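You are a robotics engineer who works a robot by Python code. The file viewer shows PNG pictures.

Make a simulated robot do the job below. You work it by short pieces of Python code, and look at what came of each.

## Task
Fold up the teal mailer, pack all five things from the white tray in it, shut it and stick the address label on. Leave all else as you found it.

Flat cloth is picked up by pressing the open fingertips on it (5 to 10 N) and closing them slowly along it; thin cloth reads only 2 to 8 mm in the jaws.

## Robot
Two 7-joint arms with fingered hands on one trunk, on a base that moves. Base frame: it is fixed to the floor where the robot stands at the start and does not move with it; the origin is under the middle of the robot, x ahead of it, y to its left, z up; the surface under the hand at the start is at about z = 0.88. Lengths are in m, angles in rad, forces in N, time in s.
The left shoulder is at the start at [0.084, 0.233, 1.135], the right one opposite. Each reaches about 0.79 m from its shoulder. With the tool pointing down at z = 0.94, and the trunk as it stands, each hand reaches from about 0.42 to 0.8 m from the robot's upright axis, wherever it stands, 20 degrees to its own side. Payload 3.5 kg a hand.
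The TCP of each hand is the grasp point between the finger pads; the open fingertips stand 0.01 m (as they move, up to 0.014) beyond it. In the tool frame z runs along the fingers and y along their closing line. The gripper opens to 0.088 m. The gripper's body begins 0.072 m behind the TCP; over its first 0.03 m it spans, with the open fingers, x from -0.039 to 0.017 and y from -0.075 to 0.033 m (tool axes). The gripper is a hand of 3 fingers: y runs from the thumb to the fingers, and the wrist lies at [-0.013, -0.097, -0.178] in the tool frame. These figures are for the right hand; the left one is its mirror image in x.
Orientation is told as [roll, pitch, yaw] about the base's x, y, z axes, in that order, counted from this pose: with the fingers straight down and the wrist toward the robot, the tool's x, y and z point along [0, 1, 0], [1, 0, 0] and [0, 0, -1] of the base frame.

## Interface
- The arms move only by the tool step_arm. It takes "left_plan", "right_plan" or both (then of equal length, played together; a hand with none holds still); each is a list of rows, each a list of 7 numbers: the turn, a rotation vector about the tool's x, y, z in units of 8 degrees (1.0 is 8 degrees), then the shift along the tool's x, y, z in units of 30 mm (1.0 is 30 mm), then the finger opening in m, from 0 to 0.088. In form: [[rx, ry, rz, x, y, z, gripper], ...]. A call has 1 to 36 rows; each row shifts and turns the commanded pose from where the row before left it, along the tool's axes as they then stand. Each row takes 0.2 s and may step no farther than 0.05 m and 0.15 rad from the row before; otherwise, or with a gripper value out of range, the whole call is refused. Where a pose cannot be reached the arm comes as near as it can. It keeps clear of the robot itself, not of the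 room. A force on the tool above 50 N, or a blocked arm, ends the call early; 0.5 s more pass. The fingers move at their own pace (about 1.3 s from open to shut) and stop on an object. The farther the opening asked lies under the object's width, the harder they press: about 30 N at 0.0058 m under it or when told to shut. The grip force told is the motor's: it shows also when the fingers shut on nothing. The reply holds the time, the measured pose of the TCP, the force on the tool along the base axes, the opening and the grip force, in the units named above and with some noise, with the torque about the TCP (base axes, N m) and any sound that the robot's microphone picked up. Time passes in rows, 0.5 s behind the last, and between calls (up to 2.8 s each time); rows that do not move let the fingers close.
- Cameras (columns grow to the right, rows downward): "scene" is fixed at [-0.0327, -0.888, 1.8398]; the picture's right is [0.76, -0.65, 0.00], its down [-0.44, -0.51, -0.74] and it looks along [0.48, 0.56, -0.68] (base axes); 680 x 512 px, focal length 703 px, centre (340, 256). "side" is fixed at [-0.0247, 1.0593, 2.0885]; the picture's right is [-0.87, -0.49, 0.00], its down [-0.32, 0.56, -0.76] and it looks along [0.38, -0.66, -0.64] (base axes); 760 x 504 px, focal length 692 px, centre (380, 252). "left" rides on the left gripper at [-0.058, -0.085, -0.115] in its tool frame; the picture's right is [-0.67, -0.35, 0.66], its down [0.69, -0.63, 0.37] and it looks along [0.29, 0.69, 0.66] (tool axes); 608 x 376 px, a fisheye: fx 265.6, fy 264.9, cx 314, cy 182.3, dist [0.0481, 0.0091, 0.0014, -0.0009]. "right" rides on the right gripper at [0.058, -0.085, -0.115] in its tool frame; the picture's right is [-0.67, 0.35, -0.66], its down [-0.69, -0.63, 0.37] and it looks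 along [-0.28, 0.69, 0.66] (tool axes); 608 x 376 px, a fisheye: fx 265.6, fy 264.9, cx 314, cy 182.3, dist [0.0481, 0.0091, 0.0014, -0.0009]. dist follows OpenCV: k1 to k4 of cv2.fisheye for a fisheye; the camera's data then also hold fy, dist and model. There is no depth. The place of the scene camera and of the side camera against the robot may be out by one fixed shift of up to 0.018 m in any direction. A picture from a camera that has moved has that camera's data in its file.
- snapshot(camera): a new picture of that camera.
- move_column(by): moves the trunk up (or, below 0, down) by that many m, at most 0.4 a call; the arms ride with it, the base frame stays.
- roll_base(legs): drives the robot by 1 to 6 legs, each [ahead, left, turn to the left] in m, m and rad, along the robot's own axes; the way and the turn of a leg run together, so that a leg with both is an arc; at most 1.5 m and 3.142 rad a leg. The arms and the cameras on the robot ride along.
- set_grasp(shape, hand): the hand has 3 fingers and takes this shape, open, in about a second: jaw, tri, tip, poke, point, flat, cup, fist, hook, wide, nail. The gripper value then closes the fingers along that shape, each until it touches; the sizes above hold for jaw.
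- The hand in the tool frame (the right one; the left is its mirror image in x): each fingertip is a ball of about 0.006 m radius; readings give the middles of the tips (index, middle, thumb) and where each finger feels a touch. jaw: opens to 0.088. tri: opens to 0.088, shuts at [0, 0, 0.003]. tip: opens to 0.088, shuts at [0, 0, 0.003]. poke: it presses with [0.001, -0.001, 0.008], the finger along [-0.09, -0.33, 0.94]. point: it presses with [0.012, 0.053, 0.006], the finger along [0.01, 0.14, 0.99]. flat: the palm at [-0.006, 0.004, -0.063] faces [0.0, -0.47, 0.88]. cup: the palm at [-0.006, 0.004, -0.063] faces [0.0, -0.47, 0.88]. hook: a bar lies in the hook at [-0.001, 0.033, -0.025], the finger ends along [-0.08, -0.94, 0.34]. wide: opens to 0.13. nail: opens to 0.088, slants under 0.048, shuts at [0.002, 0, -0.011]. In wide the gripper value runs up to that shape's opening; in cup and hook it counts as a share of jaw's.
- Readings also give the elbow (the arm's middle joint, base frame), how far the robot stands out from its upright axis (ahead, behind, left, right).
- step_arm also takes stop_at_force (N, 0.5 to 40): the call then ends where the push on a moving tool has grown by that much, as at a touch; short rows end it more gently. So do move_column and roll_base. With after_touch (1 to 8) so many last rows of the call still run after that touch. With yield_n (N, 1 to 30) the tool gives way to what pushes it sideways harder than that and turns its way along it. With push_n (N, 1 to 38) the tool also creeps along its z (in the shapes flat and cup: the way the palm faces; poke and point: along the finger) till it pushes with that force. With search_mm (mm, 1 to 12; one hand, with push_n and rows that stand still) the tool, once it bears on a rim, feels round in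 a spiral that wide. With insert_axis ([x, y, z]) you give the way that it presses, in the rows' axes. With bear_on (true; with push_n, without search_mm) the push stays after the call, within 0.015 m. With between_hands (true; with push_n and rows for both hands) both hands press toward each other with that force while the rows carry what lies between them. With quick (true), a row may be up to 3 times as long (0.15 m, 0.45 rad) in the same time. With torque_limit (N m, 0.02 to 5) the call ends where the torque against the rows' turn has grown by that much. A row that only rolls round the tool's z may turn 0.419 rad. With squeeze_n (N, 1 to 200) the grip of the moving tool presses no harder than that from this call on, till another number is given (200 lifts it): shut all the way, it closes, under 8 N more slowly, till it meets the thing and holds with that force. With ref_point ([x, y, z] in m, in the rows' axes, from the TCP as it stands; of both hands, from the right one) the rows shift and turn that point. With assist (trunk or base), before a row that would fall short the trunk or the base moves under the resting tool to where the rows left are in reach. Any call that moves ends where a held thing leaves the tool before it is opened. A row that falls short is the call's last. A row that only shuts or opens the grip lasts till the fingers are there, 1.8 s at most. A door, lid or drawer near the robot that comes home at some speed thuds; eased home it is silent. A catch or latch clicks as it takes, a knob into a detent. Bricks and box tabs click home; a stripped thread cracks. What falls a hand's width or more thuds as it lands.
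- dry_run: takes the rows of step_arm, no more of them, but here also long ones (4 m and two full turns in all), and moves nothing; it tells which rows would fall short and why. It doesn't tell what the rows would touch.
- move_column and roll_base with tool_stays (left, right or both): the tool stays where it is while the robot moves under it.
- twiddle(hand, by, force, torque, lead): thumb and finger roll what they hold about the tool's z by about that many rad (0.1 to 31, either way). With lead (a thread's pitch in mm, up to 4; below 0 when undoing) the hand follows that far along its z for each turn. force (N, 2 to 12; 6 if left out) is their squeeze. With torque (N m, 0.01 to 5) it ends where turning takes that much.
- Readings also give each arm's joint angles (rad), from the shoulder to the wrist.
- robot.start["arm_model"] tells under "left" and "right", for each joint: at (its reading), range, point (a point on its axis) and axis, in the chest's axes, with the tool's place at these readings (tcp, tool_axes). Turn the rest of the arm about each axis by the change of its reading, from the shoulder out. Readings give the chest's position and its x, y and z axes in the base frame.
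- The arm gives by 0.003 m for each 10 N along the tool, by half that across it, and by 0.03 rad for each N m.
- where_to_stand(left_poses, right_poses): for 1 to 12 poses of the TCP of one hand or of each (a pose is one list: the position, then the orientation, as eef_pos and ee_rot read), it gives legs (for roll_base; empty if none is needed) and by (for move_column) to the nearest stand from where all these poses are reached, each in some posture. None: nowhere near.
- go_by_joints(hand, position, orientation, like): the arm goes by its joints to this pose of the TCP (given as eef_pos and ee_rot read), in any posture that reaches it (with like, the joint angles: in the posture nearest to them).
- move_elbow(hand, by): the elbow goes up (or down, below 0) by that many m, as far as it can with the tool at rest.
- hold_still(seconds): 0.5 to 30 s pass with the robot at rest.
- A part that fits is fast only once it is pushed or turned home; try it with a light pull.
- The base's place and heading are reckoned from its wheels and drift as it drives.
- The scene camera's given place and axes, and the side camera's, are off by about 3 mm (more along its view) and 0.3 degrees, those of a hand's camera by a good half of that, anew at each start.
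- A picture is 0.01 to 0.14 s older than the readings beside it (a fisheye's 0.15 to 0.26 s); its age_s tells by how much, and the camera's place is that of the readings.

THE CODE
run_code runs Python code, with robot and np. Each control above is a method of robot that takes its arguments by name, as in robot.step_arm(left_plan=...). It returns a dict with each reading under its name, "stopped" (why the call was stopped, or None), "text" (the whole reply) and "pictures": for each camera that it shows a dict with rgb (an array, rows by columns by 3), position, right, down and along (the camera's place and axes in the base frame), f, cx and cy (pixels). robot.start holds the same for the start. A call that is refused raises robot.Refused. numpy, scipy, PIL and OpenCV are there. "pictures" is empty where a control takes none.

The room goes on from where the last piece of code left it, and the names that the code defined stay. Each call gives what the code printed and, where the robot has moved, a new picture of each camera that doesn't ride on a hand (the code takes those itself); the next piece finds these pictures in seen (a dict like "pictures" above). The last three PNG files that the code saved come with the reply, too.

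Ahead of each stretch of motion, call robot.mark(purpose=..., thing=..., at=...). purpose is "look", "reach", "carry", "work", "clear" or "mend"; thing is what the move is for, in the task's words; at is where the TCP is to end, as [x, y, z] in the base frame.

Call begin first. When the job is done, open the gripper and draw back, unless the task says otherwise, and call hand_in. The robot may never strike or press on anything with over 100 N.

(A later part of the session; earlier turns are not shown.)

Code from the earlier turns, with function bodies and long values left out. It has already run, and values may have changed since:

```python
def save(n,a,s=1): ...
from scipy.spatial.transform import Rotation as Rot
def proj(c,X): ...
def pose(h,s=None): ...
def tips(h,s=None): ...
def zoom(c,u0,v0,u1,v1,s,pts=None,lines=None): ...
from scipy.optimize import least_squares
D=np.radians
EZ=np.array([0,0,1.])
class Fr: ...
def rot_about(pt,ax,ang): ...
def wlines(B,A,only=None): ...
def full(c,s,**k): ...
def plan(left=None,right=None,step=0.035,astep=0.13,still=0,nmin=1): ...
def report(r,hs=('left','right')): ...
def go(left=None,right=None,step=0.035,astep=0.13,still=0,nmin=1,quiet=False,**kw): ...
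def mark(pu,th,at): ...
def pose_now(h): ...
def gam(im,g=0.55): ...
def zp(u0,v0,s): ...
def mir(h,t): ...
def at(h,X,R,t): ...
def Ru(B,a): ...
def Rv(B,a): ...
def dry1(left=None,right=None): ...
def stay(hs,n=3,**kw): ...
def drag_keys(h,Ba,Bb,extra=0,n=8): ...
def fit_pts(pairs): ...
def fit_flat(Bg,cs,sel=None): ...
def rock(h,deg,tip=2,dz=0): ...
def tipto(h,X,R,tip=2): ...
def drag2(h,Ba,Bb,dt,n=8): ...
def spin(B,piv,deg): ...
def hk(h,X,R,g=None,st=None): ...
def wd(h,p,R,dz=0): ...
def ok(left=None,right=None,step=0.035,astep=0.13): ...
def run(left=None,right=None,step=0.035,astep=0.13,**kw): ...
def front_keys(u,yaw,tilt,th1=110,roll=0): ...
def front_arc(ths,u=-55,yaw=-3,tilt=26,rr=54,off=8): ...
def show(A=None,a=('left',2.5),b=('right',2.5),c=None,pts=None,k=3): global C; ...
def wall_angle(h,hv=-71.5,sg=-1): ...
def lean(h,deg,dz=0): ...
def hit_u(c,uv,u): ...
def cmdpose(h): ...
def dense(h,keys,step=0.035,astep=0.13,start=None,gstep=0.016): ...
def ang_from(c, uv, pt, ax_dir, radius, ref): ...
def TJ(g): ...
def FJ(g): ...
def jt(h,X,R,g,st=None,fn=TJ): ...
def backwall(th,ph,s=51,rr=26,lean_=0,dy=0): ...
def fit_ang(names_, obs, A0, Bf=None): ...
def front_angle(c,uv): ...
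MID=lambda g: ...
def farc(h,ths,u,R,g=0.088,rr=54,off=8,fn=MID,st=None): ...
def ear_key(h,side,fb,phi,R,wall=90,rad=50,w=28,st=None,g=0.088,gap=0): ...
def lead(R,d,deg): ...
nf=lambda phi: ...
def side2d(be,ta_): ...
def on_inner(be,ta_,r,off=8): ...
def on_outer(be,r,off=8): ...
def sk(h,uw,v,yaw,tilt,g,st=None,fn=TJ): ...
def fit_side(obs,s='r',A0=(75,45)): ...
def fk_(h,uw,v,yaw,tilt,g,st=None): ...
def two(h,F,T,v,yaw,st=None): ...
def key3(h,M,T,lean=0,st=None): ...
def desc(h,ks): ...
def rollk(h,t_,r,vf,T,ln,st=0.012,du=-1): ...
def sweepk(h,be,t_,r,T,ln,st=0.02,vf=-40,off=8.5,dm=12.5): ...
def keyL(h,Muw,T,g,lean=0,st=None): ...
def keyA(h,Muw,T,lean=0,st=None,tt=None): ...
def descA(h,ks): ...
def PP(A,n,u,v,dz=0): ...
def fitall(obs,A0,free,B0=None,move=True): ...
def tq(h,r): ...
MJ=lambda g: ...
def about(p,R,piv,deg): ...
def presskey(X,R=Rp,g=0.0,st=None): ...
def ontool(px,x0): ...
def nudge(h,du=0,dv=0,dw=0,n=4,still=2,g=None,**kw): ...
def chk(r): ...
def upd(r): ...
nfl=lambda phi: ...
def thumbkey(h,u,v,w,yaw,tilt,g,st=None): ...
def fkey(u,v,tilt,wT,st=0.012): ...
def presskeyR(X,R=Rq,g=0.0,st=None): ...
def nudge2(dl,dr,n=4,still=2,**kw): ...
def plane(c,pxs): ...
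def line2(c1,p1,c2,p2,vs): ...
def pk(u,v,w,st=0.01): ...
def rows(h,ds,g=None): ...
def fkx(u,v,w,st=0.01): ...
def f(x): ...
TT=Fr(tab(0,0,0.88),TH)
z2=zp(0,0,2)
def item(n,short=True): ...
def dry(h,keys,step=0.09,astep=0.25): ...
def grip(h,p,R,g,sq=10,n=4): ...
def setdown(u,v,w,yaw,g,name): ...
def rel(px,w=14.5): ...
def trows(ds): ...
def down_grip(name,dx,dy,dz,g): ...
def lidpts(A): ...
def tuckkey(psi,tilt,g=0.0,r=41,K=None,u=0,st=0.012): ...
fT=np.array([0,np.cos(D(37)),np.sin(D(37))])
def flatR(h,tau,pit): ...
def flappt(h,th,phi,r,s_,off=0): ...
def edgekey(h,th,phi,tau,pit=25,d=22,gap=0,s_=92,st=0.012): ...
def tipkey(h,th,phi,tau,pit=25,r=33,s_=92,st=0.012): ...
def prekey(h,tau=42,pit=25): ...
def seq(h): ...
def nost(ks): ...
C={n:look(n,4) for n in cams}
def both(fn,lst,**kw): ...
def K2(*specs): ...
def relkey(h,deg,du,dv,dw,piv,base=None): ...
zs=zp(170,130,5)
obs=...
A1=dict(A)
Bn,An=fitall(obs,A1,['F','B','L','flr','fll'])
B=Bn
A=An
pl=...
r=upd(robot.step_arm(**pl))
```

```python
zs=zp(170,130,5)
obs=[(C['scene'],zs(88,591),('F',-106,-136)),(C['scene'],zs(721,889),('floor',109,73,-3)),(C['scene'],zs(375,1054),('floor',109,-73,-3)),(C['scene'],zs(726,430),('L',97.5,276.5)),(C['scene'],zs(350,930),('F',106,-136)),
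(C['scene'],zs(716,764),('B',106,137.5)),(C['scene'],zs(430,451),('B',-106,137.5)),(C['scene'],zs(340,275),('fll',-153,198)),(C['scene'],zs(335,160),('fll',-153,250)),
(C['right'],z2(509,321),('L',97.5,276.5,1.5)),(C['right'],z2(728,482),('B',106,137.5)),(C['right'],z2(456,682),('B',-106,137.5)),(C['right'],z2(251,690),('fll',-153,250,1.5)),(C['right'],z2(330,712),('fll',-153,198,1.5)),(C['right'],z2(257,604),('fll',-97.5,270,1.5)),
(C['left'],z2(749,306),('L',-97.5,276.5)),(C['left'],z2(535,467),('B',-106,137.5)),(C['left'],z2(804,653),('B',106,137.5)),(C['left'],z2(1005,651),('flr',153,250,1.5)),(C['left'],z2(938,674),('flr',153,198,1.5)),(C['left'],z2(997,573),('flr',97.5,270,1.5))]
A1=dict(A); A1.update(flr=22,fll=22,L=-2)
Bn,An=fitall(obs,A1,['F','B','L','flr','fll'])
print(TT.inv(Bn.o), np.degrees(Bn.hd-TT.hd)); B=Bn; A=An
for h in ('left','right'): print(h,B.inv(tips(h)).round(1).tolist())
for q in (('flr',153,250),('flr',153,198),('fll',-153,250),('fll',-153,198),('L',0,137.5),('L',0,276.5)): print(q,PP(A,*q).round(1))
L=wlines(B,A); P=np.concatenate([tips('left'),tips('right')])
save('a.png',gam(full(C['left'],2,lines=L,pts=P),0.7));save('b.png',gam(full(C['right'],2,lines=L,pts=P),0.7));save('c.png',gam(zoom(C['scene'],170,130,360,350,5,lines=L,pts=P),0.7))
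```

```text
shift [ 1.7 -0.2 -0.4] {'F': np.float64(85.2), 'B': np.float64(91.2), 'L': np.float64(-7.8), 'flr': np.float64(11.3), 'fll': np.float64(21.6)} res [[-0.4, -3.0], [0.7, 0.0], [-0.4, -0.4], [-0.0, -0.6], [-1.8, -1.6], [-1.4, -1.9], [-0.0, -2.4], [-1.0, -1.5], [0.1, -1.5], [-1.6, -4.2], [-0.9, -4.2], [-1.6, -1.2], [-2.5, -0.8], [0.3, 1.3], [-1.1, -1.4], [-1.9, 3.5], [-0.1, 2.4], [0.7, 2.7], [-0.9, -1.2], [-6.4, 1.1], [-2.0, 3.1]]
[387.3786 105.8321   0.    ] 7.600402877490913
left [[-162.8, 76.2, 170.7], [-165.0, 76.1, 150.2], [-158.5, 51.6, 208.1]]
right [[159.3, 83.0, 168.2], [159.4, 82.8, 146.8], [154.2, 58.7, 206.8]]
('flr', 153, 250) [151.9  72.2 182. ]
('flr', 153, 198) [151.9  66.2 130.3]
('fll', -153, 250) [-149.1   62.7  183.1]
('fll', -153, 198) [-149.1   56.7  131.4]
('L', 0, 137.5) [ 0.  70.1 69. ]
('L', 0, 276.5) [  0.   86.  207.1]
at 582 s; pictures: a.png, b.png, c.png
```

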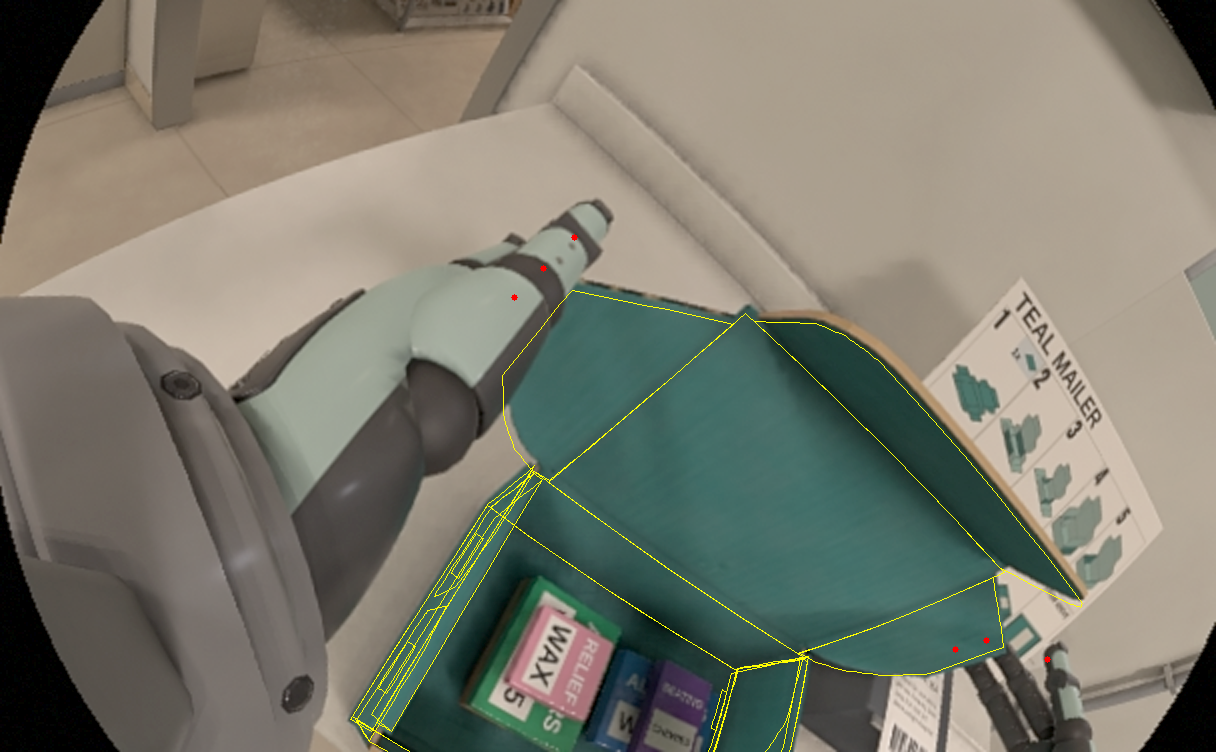

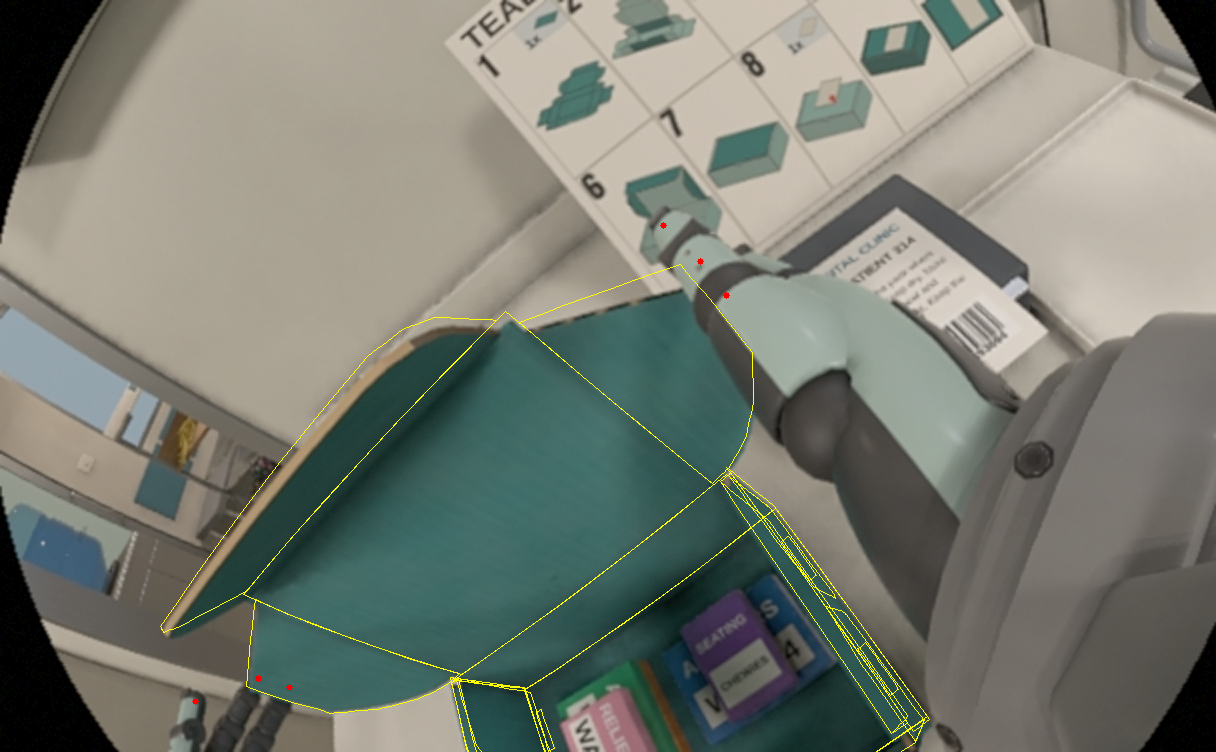

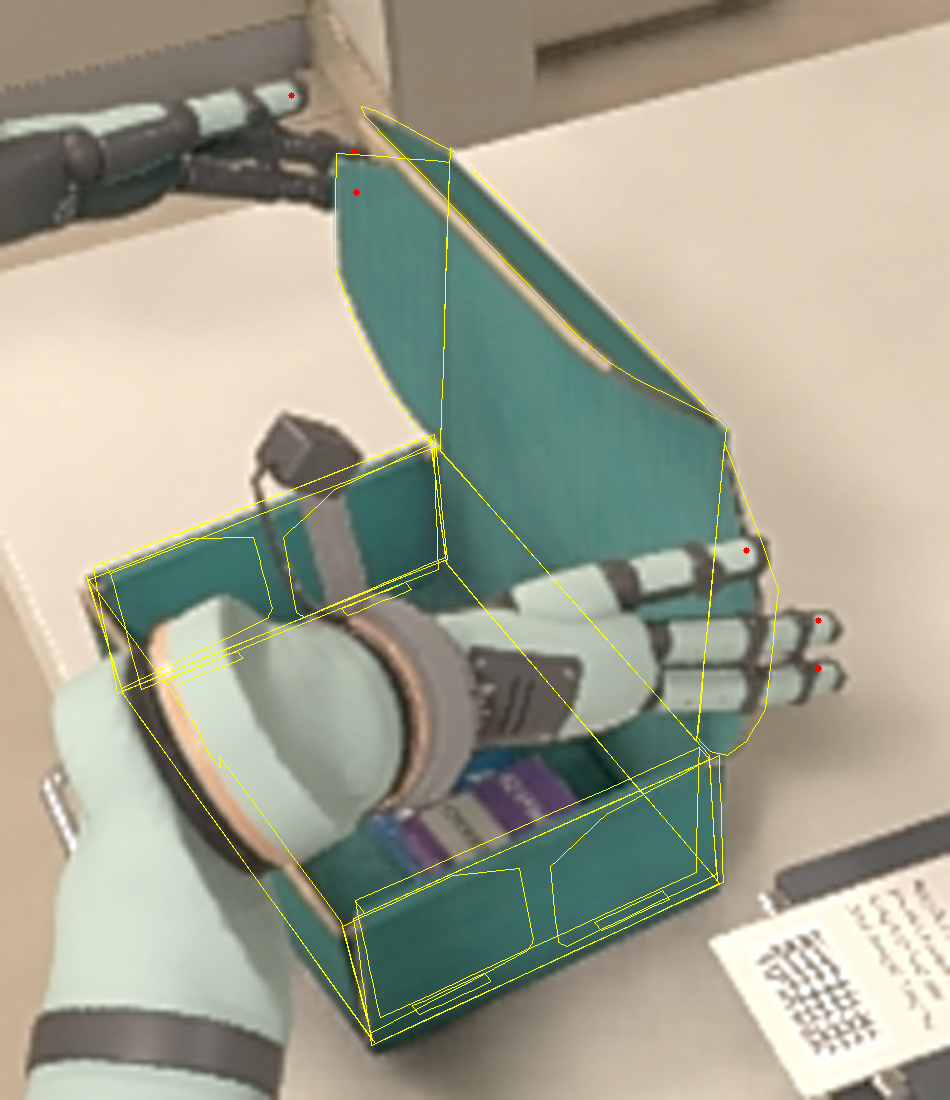

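```python
sq=[(1.5,0,0.2),(2.5,0,0.6),(3,0,0.8),(3.5,0,0.8),(4,0,0.8),(4.5,0,0.7),(4.5,0,0.6),(4,0,0.5),(0,0,0),(0,0,0)]
pl={'left_plan':rows('left',[(3,5,-2),(4,5,-2),(4,0,0)]+sq),
    'right_plan':rows('right',[(-2,1,-1),(-2.5,1,-1),(-2.5,0,0)]+[(-a,b,c) for a,b,c in sq])}
mark('work','lid flaps of the teal mailer',pose('right')[0]-B.u*0.035+EZ*0.003)
r=upd(robot.step_arm(**pl)); report(r); print(tq('left',r),tq('right',r))
show(None,a=('left',2),b=('right',2),c=('scene',170,130,360,350,5))
```

```text
left tcp [-63.2  28.2 184.4] yaw 36.0 tilt -19.9 roll -74.2 F [-2.3 -0.9  0.6] g 0.0805 0.1 tips [[-123.9, 83.2, 169.8], [-127.2, 84.0, 150.5], [-120.6, 59.5, 208.3]]
right tcp [ 61.2  31.6 182.9] yaw -38.2 tilt -19.7 roll 74.3 F [ 1.7 -0.4  0.6] g 0.0805 0.2 tips [[123.3, 84.7, 170.6], [125.7, 84.6, 148.5], [120.4, 60.6, 208.5]]
  | left_mean force: [-0.21, 1.96, 0.49]
  | left_touch: [[-0.0083, 0.0595, -0.0337], -, -]
  | right_mean force: [-0.65, -2.08, 0.43]
  | right_touch: [[0.0097, 0.0632, -0.0311], -, -]
  | left joints allow a turn about the tool's z of: [1.571, -0.524]
  | right joints allow a turn about the tool's z of: [0.524, -5.934]
(array([-1.9, -0.5,  0.5]), array([0.06, 0.03, 0.08])) (array([ 2.2, -0.3,  0.4]), array([-0.01, -0.01, -0.07]))
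at 585 s; pictures: scene, side, a.png, b.png, c.png
```

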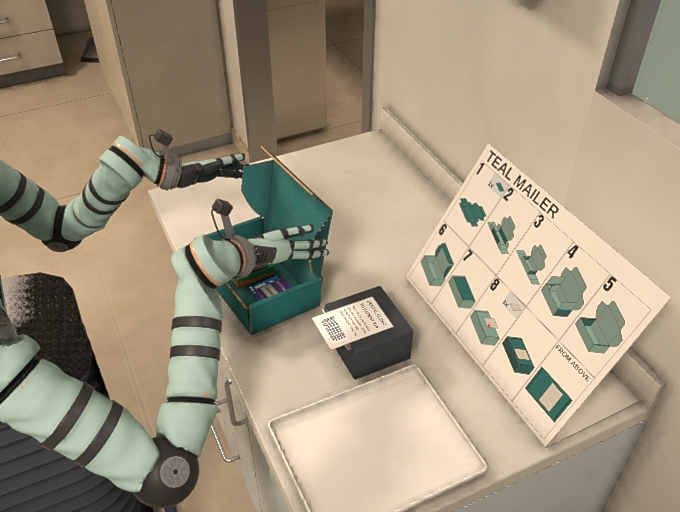

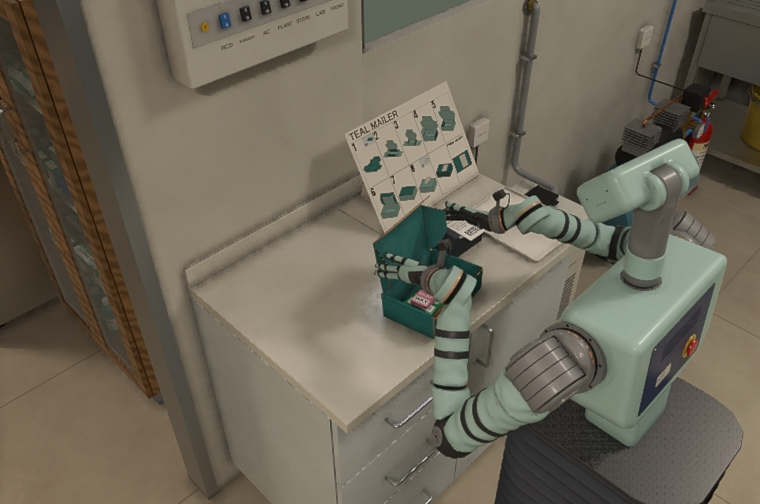

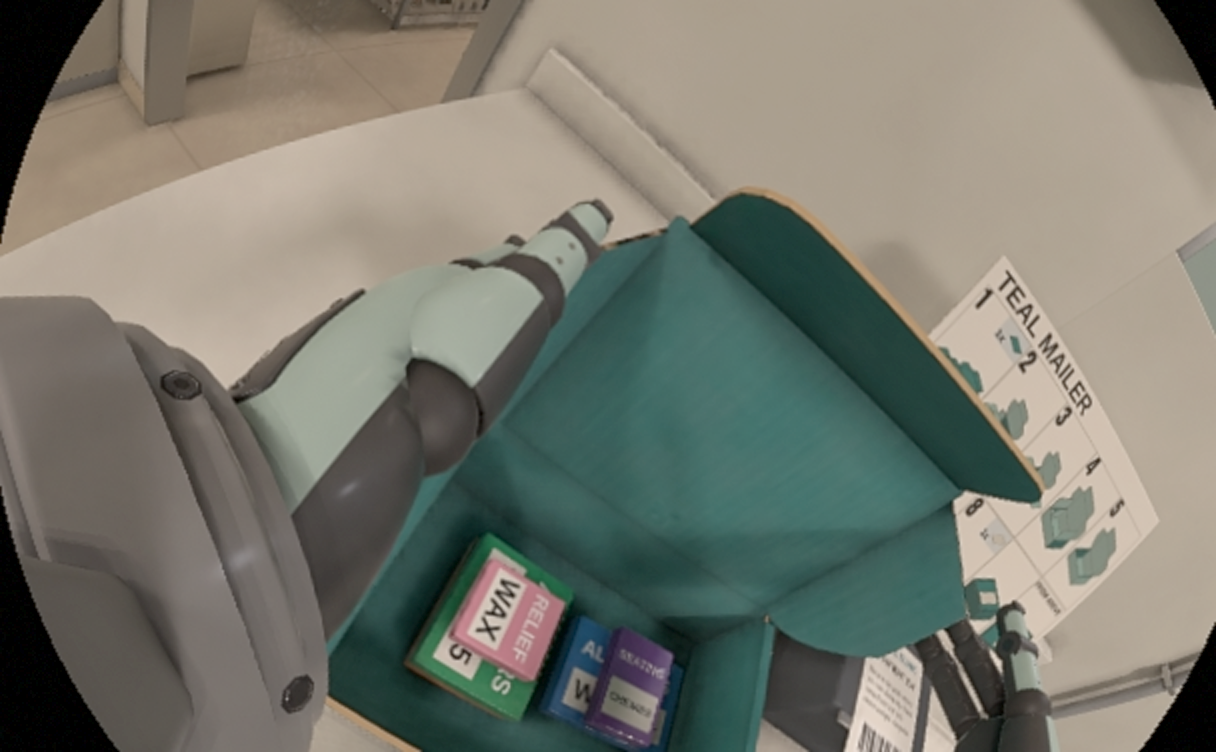

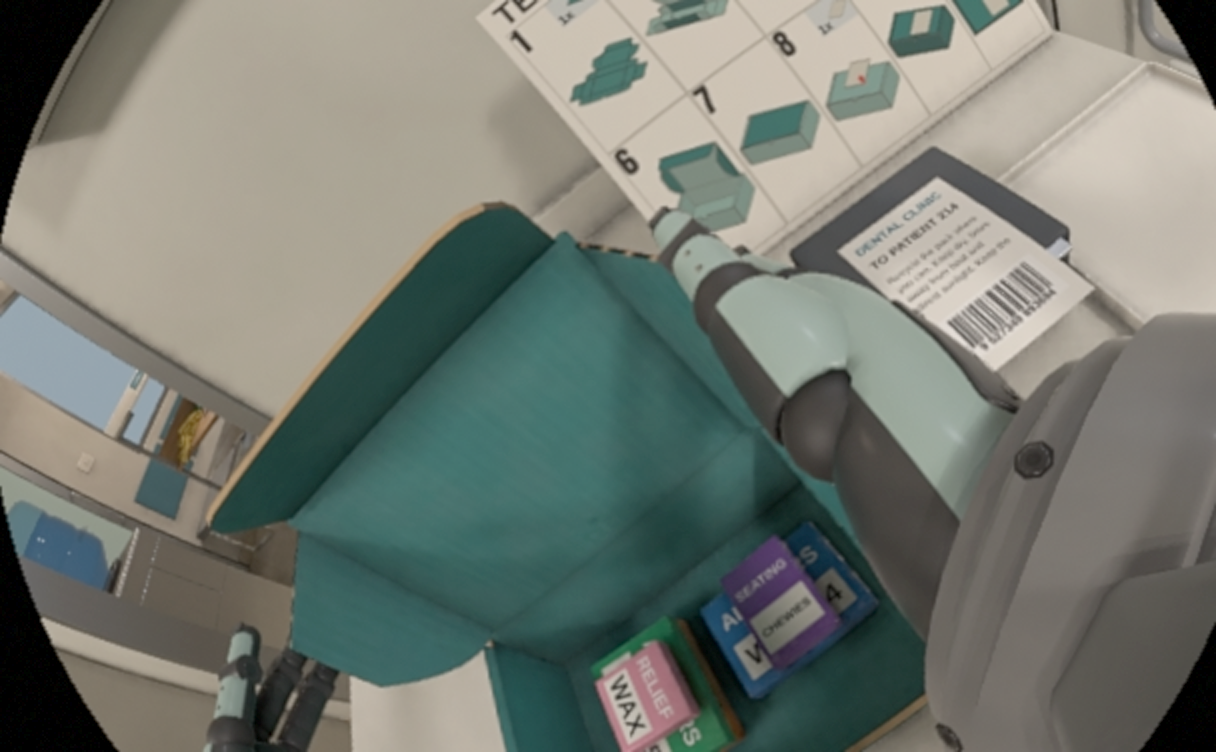

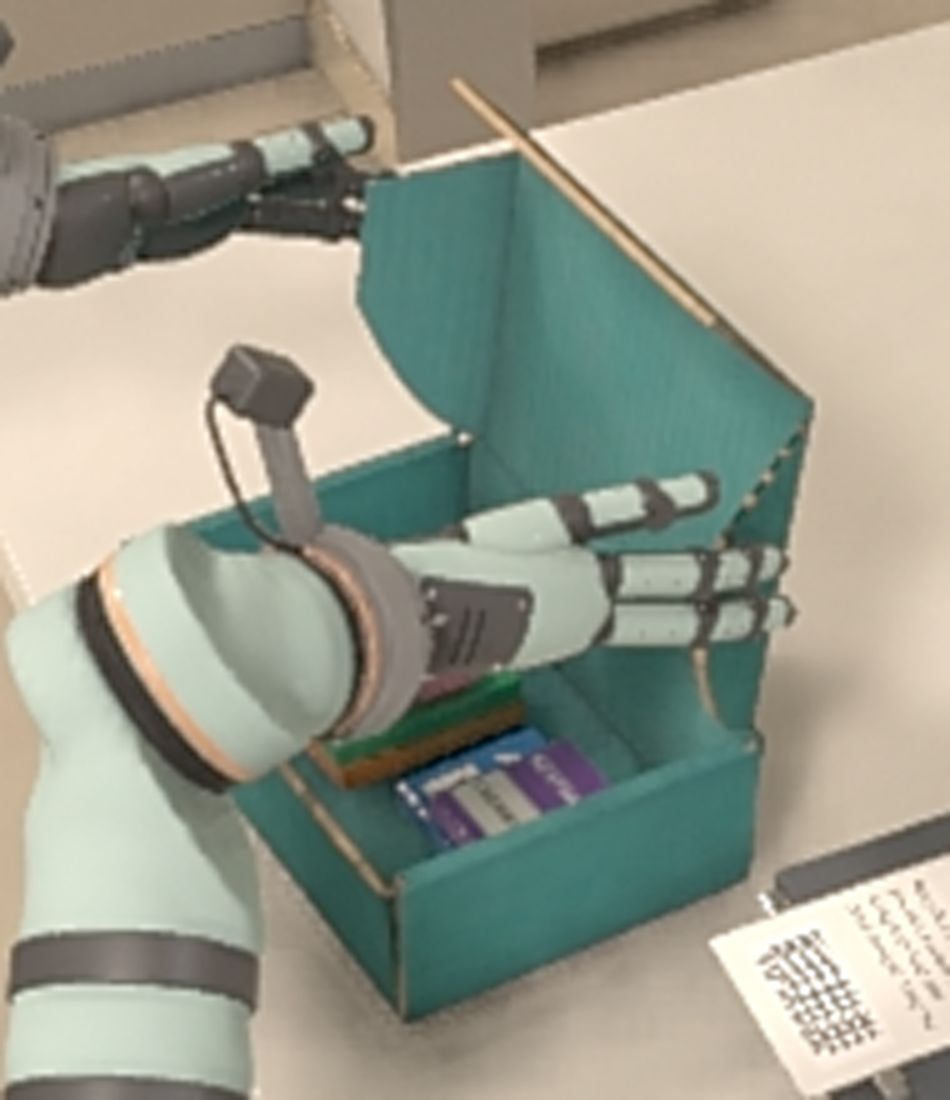

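```python
zs=zp(170,130,5)
obs=[(C['scene'],zs(750,872),('floor',109,73,-3)),(C['scene'],zs(406,1024),('floor',109,-73,-3)),(C['scene'],zs(812,405),('L',97.5,276.5)),(C['scene'],zs(392,893),('F',106,-136)),
(C['scene'],zs(754,740),('B',106,137.5)),(C['scene'],zs(459,433),('B',-106,137.5)),(C['scene'],zs(357,303),('fll',-153,198)),(C['scene'],zs(366,182),('fll',-153,250)),(C['scene'],zs(697,660),('flr',153,198)),
(C['right'],z2(564,232),('L',97.5,276.5,1.5)),(C['right'],z2(489,645),('B',-106,137.5)),(C['right'],z2(292,649),('fll',-153,250,1.5)),(C['right'],z2(380,686),('fll',-153,198,1.5)),(C['right'],z2(298,531),('fll',-97.5,270,1.5)),
(C['left'],z2(677,216),('L',-97.5,276.5)),(C['left'],z2(768,620),('B',106,137.5)),(C['left'],z2(966,616),('flr',153,250,1.5)),(C['left'],z2(884,655),('flr',153,198,1.5)),(C['left'],z2(953,502),('flr',97.5,270,1.5))]
A1=dict(A); A1.update(flr=62,fll=62,L=-12,F=88,B=89)
Bn,An=fitall(obs,A1,['L','flr','fll'])
print(TT.inv(Bn.o), np.degrees(Bn.hd-TT.hd)); B=Bn; A=An
for h in ('left','right'): print(h,B.inv(tips(h)).round(1).tolist())
HV=PP(A,'L',0,137.5)[1:]; print(HV)
def rs_of(h,phi):
    t=B.inv(tips(h))[0]; d=t[1:]-HV
    return d@np.array([-np.sin(D(phi)),-np.cos(D(phi))]), d@np.array([-np.cos(D(phi)),np.sin(D(phi))])
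ph=180-A['B']-A['L']; print(ph,[np.round(rs_of(h,ph),1) for h in ('left','right')])
```

```text
shift [-1.1 13.6  1.3] {'L': np.float64(-12.8), 'flr': np.float64(54.1), 'fll': np.float64(70.4)} res [[1.5, -0.9], [1.6, 2.1], [-0.5, -2.4], [-0.0, 1.5], [-1.0, -1.9], [-0.3, -1.9], [-1.9, -1.0], [-0.4, -0.7], [2.9, -0.4], [-2.7, -4.2], [-2.1, -1.5], [-1.6, -2.3], [2.0, 1.1], [-1.0, -2.7], [-4.1, 2.4], [-0.7, 1.1], [0.6, 1.7], [-1.7, 4.1], [-3.3, 0.7]]
[384.5337 119.1685   0.    ] 8.888275214692149
left [[-121.3, 72.4, 169.8], [-124.5, 73.2, 150.5], [-118.5, 48.6, 208.3]]
right [[125.9, 68.3, 170.6], [128.3, 68.2, 148.5], [122.5, 44.3, 208.5]]
[72.6519 68.9899]
103.76753786437537 [array([24.3, 97.9]), array([28.4, 97.7])]
at 585 s; pictures: none, as the robot has not moved
```

```python
TI={'right':np.array([0.0096,0.0802,-0.0201]),'left':np.array([-0.0096,0.0802,-0.0201])}
def ikey(h,u,v,w,tau,pit=25,st=0.012):
    R=flatR(h,tau,pit); return (B.p(u,v,w)-R@TI[h],R,0.088,st)
def lidvw(phi,r,s_,hv=None):
    hv=HV if hv is None else hv
    return np.array(hv)+s_*np.array([-np.cos(D(phi)),np.sin(D(phi))])+r*np.array([-np.sin(D(phi)),-np.cos(D(phi))])
kB={}; kC={}
for h,s in (('left',-1),('right',1)):
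    kB[h]=[ikey(h,1+s*116,73,171,8,st=0.006),ikey(h,s*108,78,171.5,15,st=0.006),ikey(h,s*101.5,83,172,22,st=0.006)]
    kC[h]=[ikey(h,s*101.5,*lidvw(ph_,31,97,HV+[18,0]),25,pt) for ph_,pt in ((90,25),(75,27),(60,30),(47,33),(35,35))]
    print(h,dry(h,kB[h]+kC[h]),[round(wd(h,k[0],k[1]),3) for k in kB[h]+kC[h]])
    k=kC[h][-1]; print(B.inv(k[0]+k[1]@mir(h,[-0.013,-0.097,-0.178])),B.inv(k[0]+k[1]@mir(h,[0.0348,0.0473,-0.0394])),B.inv(k[0]+k[1]@mir(h,[-0.0083,0.089,-0.0155])))
    k=kB[h][-1]; print(B.inv(k[0]+k[1]@mir(h,[-0.013,-0.097,-0.178])),B.inv(k[0]+k[1]@mir(h,[0.0348,0.0473,-0.0394])),B.inv(k[0]+k[1]@mir(h,[-0.0083,0.089,-0.0155])))
```

```text
left every row is in reach [np.float64(0.299), np.float64(0.302), np.float64(0.309), np.float64(0.291), np.float64(0.274), np.float64(0.263), np.float64(0.259), np.float64(0.261)]
[-206.5068 -185.7215  216.3968] [-104.5334  -23.4703  141.6087] [-103.9179   -7.9334   78.9514]
[-203.4327 -117.3367  251.4856] [-106.3078   59.3918  210.852 ] [-102.512    84.8257  151.637 ]
right every row is in reach [np.float64(0.332), np.float64(0.345), np.float64(0.363), np.float64(0.348), np.float64(0.328), np.float64(0.314), np.float64(0.308), np.float64(0.308)]
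[ 206.5068 -185.7215  216.3968] [104.5334 -23.4703 141.6087] [103.9179  -7.9334  78.9514]
[ 203.4327 -117.3367  251.4856] [106.3078  59.3918 210.852 ] [102.512   84.8257 151.637 ]
at 585 s; pictures: scene, side
```

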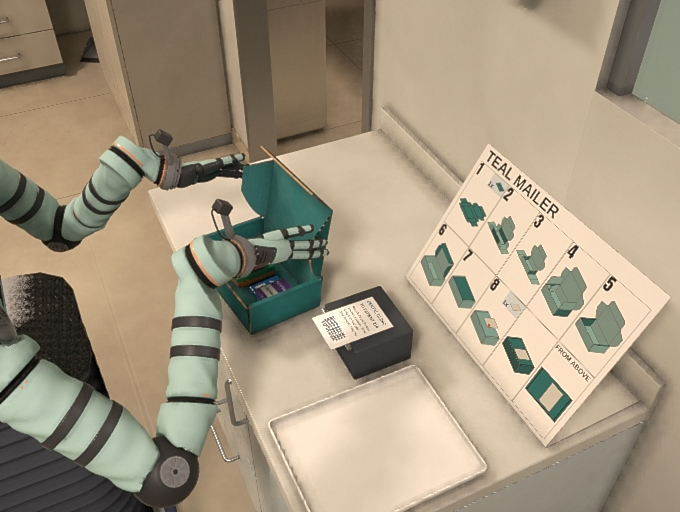

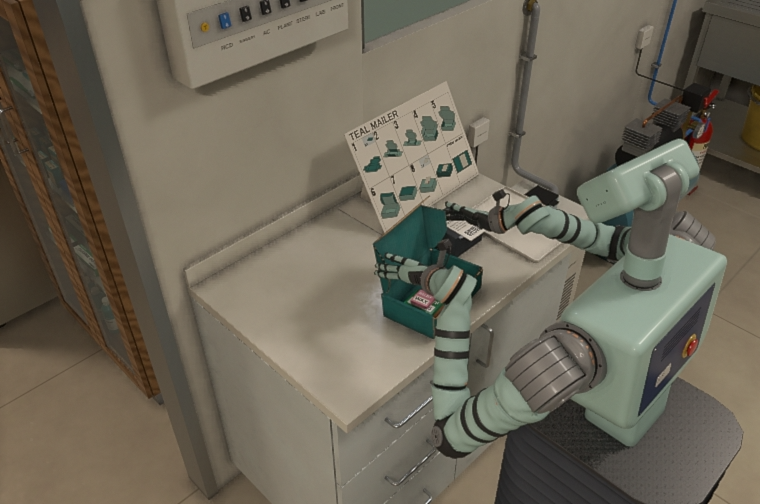

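```python
def ikey(h,u,v,w,tau,pit=25,st=0.012,rl=0):
    R=flatR(h,tau,pit); s=1 if h=='right' else -1
    R=Rot.from_rotvec(R@fT*D(rl)*s).as_matrix()@R
    return (B.p(u,v,w)-R@TI[h],R,0.088,st)
for h,s in (('left',-1),('right',1)):
    kB[h]=[ikey(h,1+s*116,73,171,8,st=0.008,rl=1),ikey(h,s*108,78,171.5,15,st=0.008,rl=2),ikey(h,s*101,83,172,22,st=0.008,rl=3)]
    k=kB[h][-1]; print(B.inv(k[0]+k[1]@mir(h,[0.0348,0.0473,-0.0394])),B.inv(k[0]+k[1]@mir(h,[-0.0083,0.089,-0.0155])))
assert abs(B.inv(k[0]+k[1]@mir(h,[0.0348,0.0473,-0.0394]))[0])>106.3
mark('work','lid flaps of the teal mailer',kB['right'][-1][0])
r=go(kB['left'],kB['right'],step=0.02,astep=0.08,still=2); print(tq('left',r),tq('right',r))
show(None,a=('left',2),b=('right',2),c=('scene',170,130,360,350,5))
```

```text
[-107.0053   59.9646  211.0288] [-101.1509   84.4503  151.5823]
[107.0053  59.9646 211.0288] [101.1509  84.4503 151.5823]
left tcp [-61.5  13.1 190.5] yaw 18.5 tilt -21.4 roll -76.5 F [-3.1 -0.1 -0.6] g 0.0 0.1 tips [[-103.8, 83.7, 174.9], [-104.0, 84.5, 153.6], [-108.5, 59.8, 211.7]]
right tcp [ 62.1  12.8 188.4] yaw -18.6 tilt -21.5 roll 76.4 F [2.9 0.2 0.3] g 0.0805 0.1 tips [[104.3, 84.1, 172.8], [106.1, 85.2, 151.5], [109.7, 59.8, 211.2]]
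  | left_mean force: [0.57, 2.92, -0.53]
  | left_touch: [[-0.0102, 0.0787, -0.0175], [0.0094, 0.0862, -0.0123], -]
  | right_mean force: [-0.63, -2.85, -0.23]
  | right_touch: [[0.0098, 0.08, -0.0162], [-0.0075, 0.0889, -0.0124], -]
  | left joints allow a turn about the tool's z of: [5.934, -0.524]
  | right joints allow a turn about the tool's z of: [1.745, -6.283]
(array([-3. ,  0.2, -0.5]), array([-0.02,  0.06,  0.27])) (array([ 2.9, -0.3, -0.2]), array([ 0.02, -0.06, -0.21]))
at 587 s; pictures: scene, side, a.png, b.png, c.png
```

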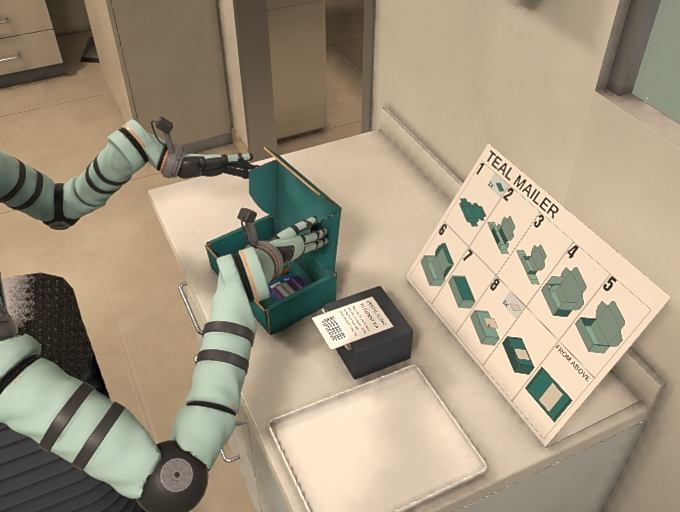

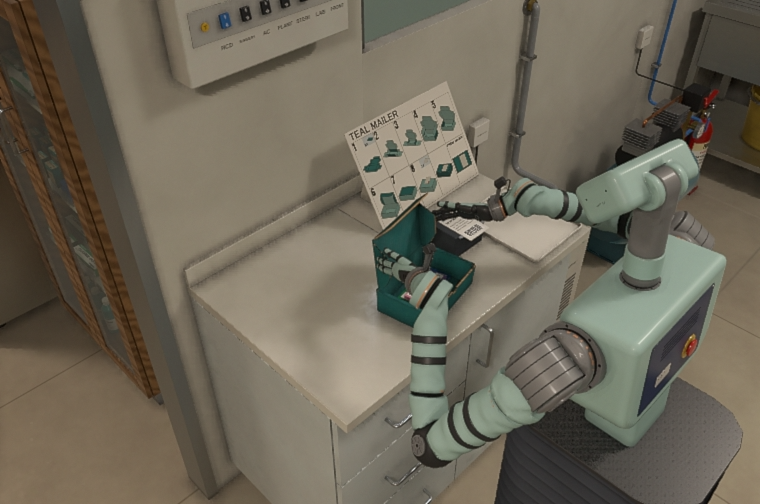

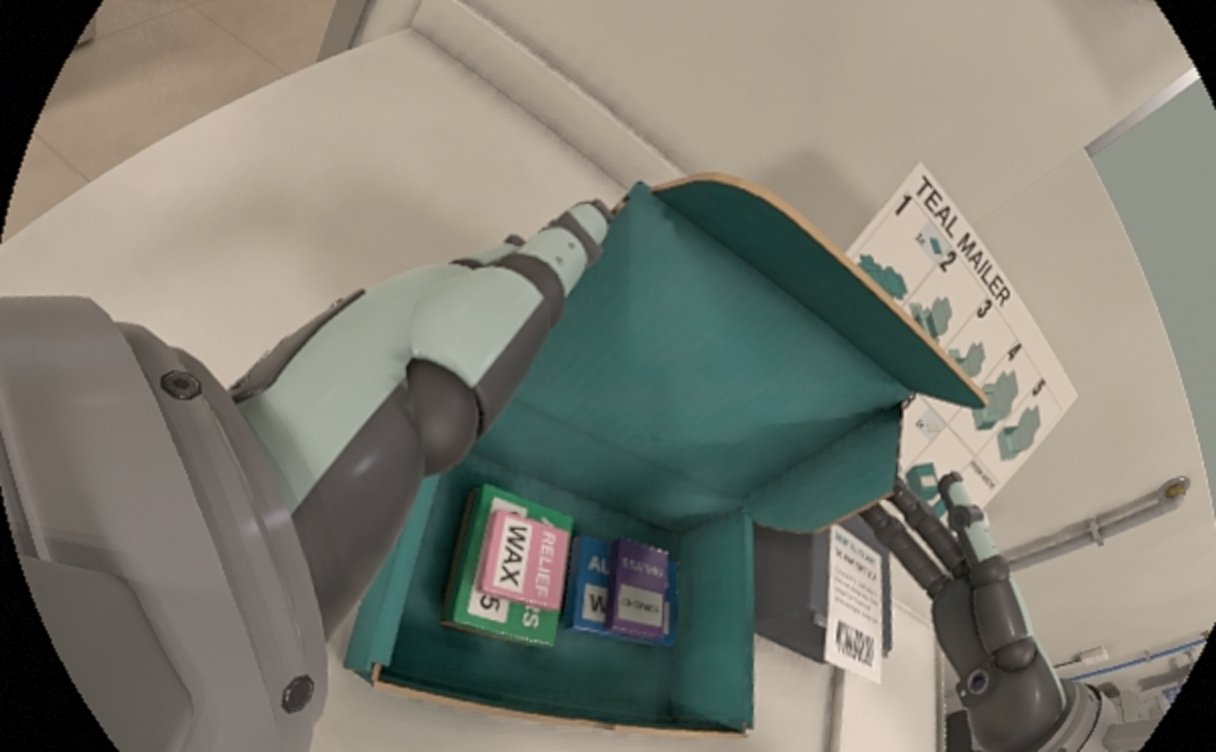

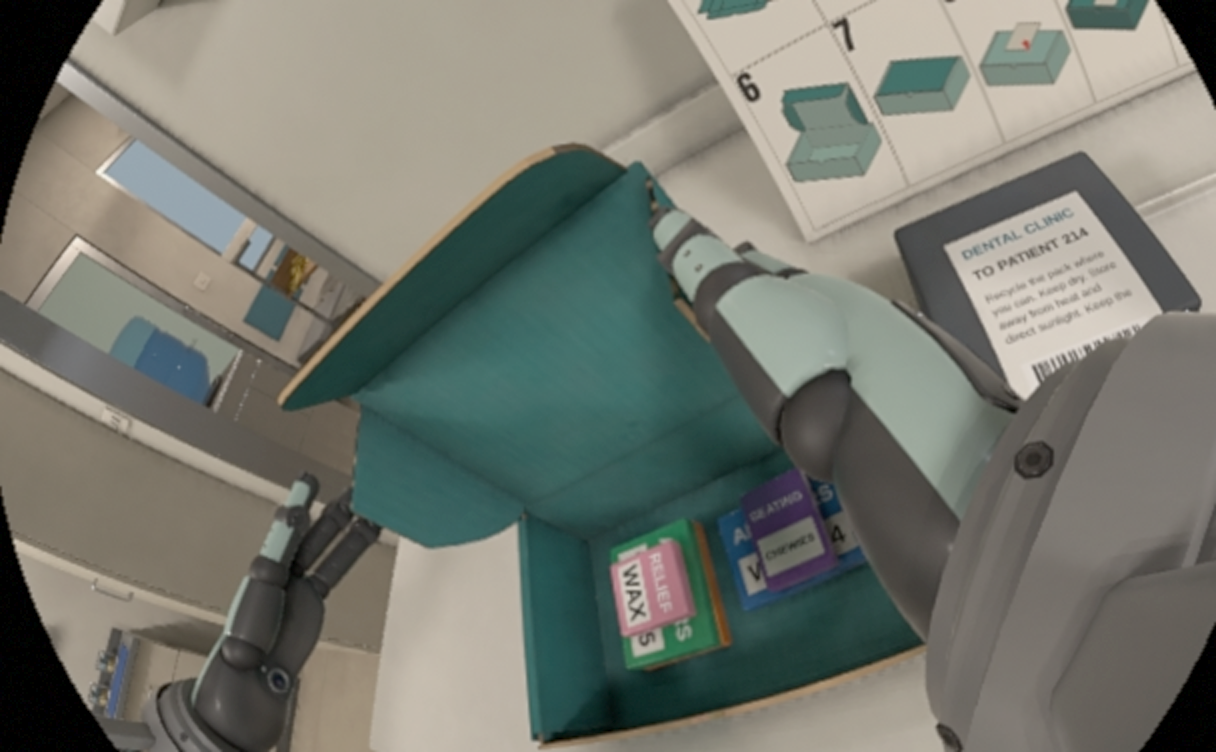

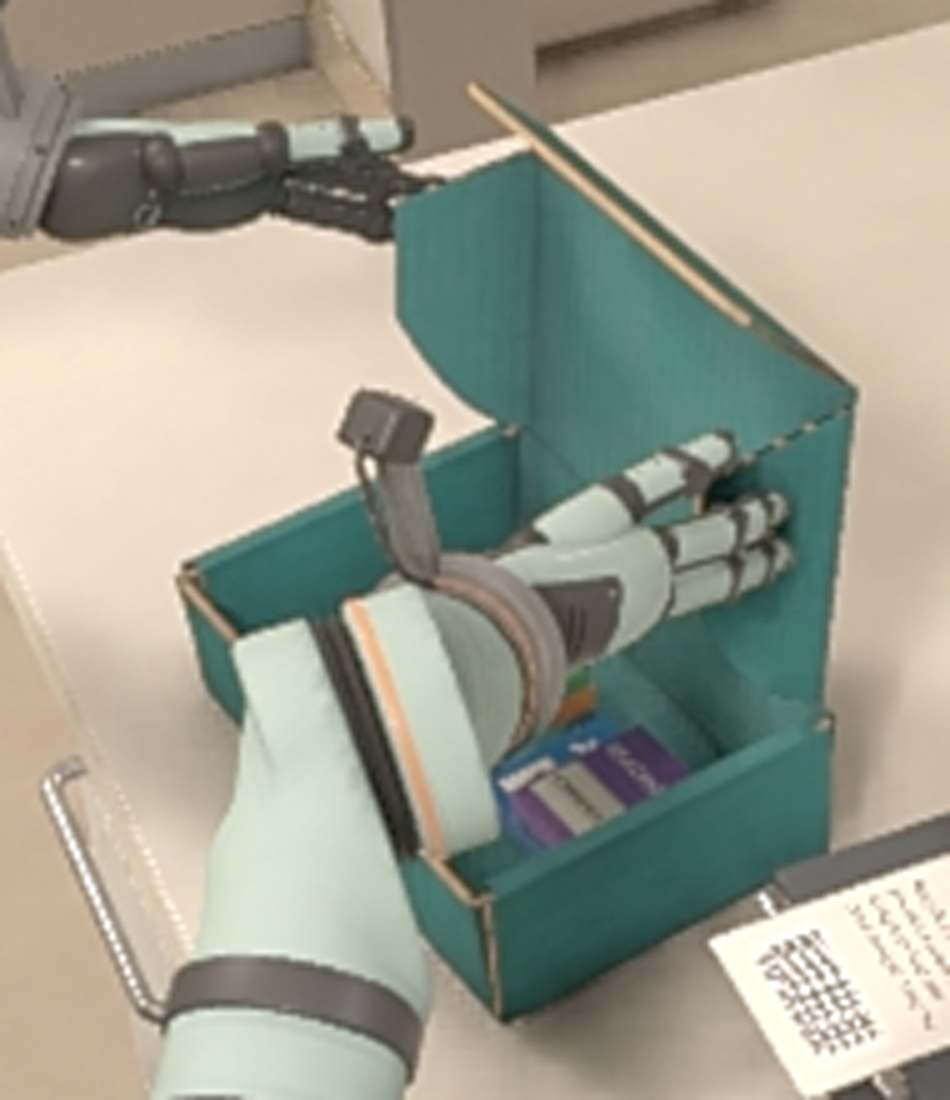

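```python
def fit2(obs,A0,free,B0=None):
    B0=B0 or B
    def mk(x):
        A=dict(A0); A.update(zip(free,x[4:])); return Fr(B0.o+(B0.u*x[0]+B0.v*x[1])/1000,B0.hd+D(x[2])),A
    def f(x):
        Bf,A=mk(x); M=rot_about((0,-73,0),(1,0,0),x[3])
        return np.concatenate([proj(c,Bf.p(*(M@np.append(PP(A,*q),1))[:3]))-np.array(uv) for c,uv,q in obs]+[x[:4]*1e-3])
    so=least_squares(f,[0,0,0,0]+[A0[k] for k in free]); Bf,A=mk(so.x)
    print('shift,tilt',so.x[:4].round(1),{k:round(float(A[k]),1) for k in free},'res',so.fun[:-4].reshape(-1,2).round(1).tolist())
    return Bf,A
zs=zp(170,130,5)
obs=[(C['scene'],zs(830,842),('floor',109,73,-3)),(C['scene'],zs(506,1026),('floor',109,-73,-3)),(C['scene'],zs(857,390),('L',97.5,276.5)),(C['scene'],zs(482,900),('F',106,-136)),(C['scene'],zs(183,576),('F',-106,-136)),
(C['scene'],zs(826,718),('B',106,137.5)),(C['scene'],zs(511,428),('B',-106,137.5)),(C['scene'],zs(398,318),('fll',-153,198)),(C['scene'],zs(396,205),('fll',-153,250)),(C['scene'],zs(700,488),('flr',153,250)),
(C['right'],z2(638,162),('L',97.5,276.5,0)),(C['right'],z2(522,517),('B',-106,137.5)),(C['right'],z2(351,510),('fll',-153,250,1.5)),(C['right'],z2(430,547),('fll',-153,198,1.5)),(C['right'],z2(361,405),('fll',-97.5,270,1.5)),(C['right'],z2(678,302),('flr',153,250)),(C['right'],z2(540,745),('F',-106,-136)),
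(C['left'],z2(640,182),('L',-97.5,276.5)),(C['left'],z2(749,514),('B',106,137.5)),(C['left'],z2(892,492),('flr',153,250,0)),(C['left'],z2(815,532),('flr',153,198,0)),(C['left'],z2(901,405),('flr',97.5,270,1.5)),(C['left'],z2(376,680),('F',-106,-136)),(C['left'],z2(748,733),('F',106,-136))]
A1=dict(A); A1.update(flr=95,fll=85,L=-8,F=88,B=89)
Bn,An=fit2(obs,A1,['L','flr','fll'])
print(TT.inv(Bn.o), np.degrees(Bn.hd-TT.hd))
for h in ('left','right'): print(h,Bn.inv(tips(h)).round(1).tolist())
L=wlines(Bn,An); P=np.concatenate([tips('left'),tips('right')])
save('a.png',gam(full(C['left'],2,lines=L,pts=P),0.7));save('b.png',gam(full(C['right'],2,lines=L,pts=P),0.7));save('c.png',gam(zoom(C['side'],350,180,510,350,6),0.7))
```

```text
shift,tilt [12.4 22.3  2.2  0.1] {'L': -6.9, 'flr': 102.5, 'fll': 74.7} res [[0.1, 2.3], [-1.1, 0.7], [-0.8, -0.6], [-0.2, -0.9], [0.0, -1.7], [-0.4, -0.2], [-0.4, -1.7], [-1.7, -0.0], [-0.5, -0.9], [-0.9, -2.4], [-0.1, -3.8], [-0.0, -2.0], [0.5, 0.4], [1.2, 2.3], [0.0, -1.4], [-2.8, -4.6], [0.7, -1.9], [-2.5, 5.2], [-1.3, -1.3], [-0.4, 2.7], [-1.2, 3.8], [-0.4, -0.6], [-1.2, -0.3], [-1.2, -0.5]]
[393.3701 143.1508   0.    ] 11.131763866199275
left [[-113.8, 65.9, 174.9], [-113.9, 66.7, 153.6], [-119.4, 42.2, 211.7]]
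right [[94.2, 58.2, 172.8], [96.0, 59.2, 151.5], [98.6, 33.7, 211.2]]
at 587 s; pictures: a.png, b.png, c.png
```

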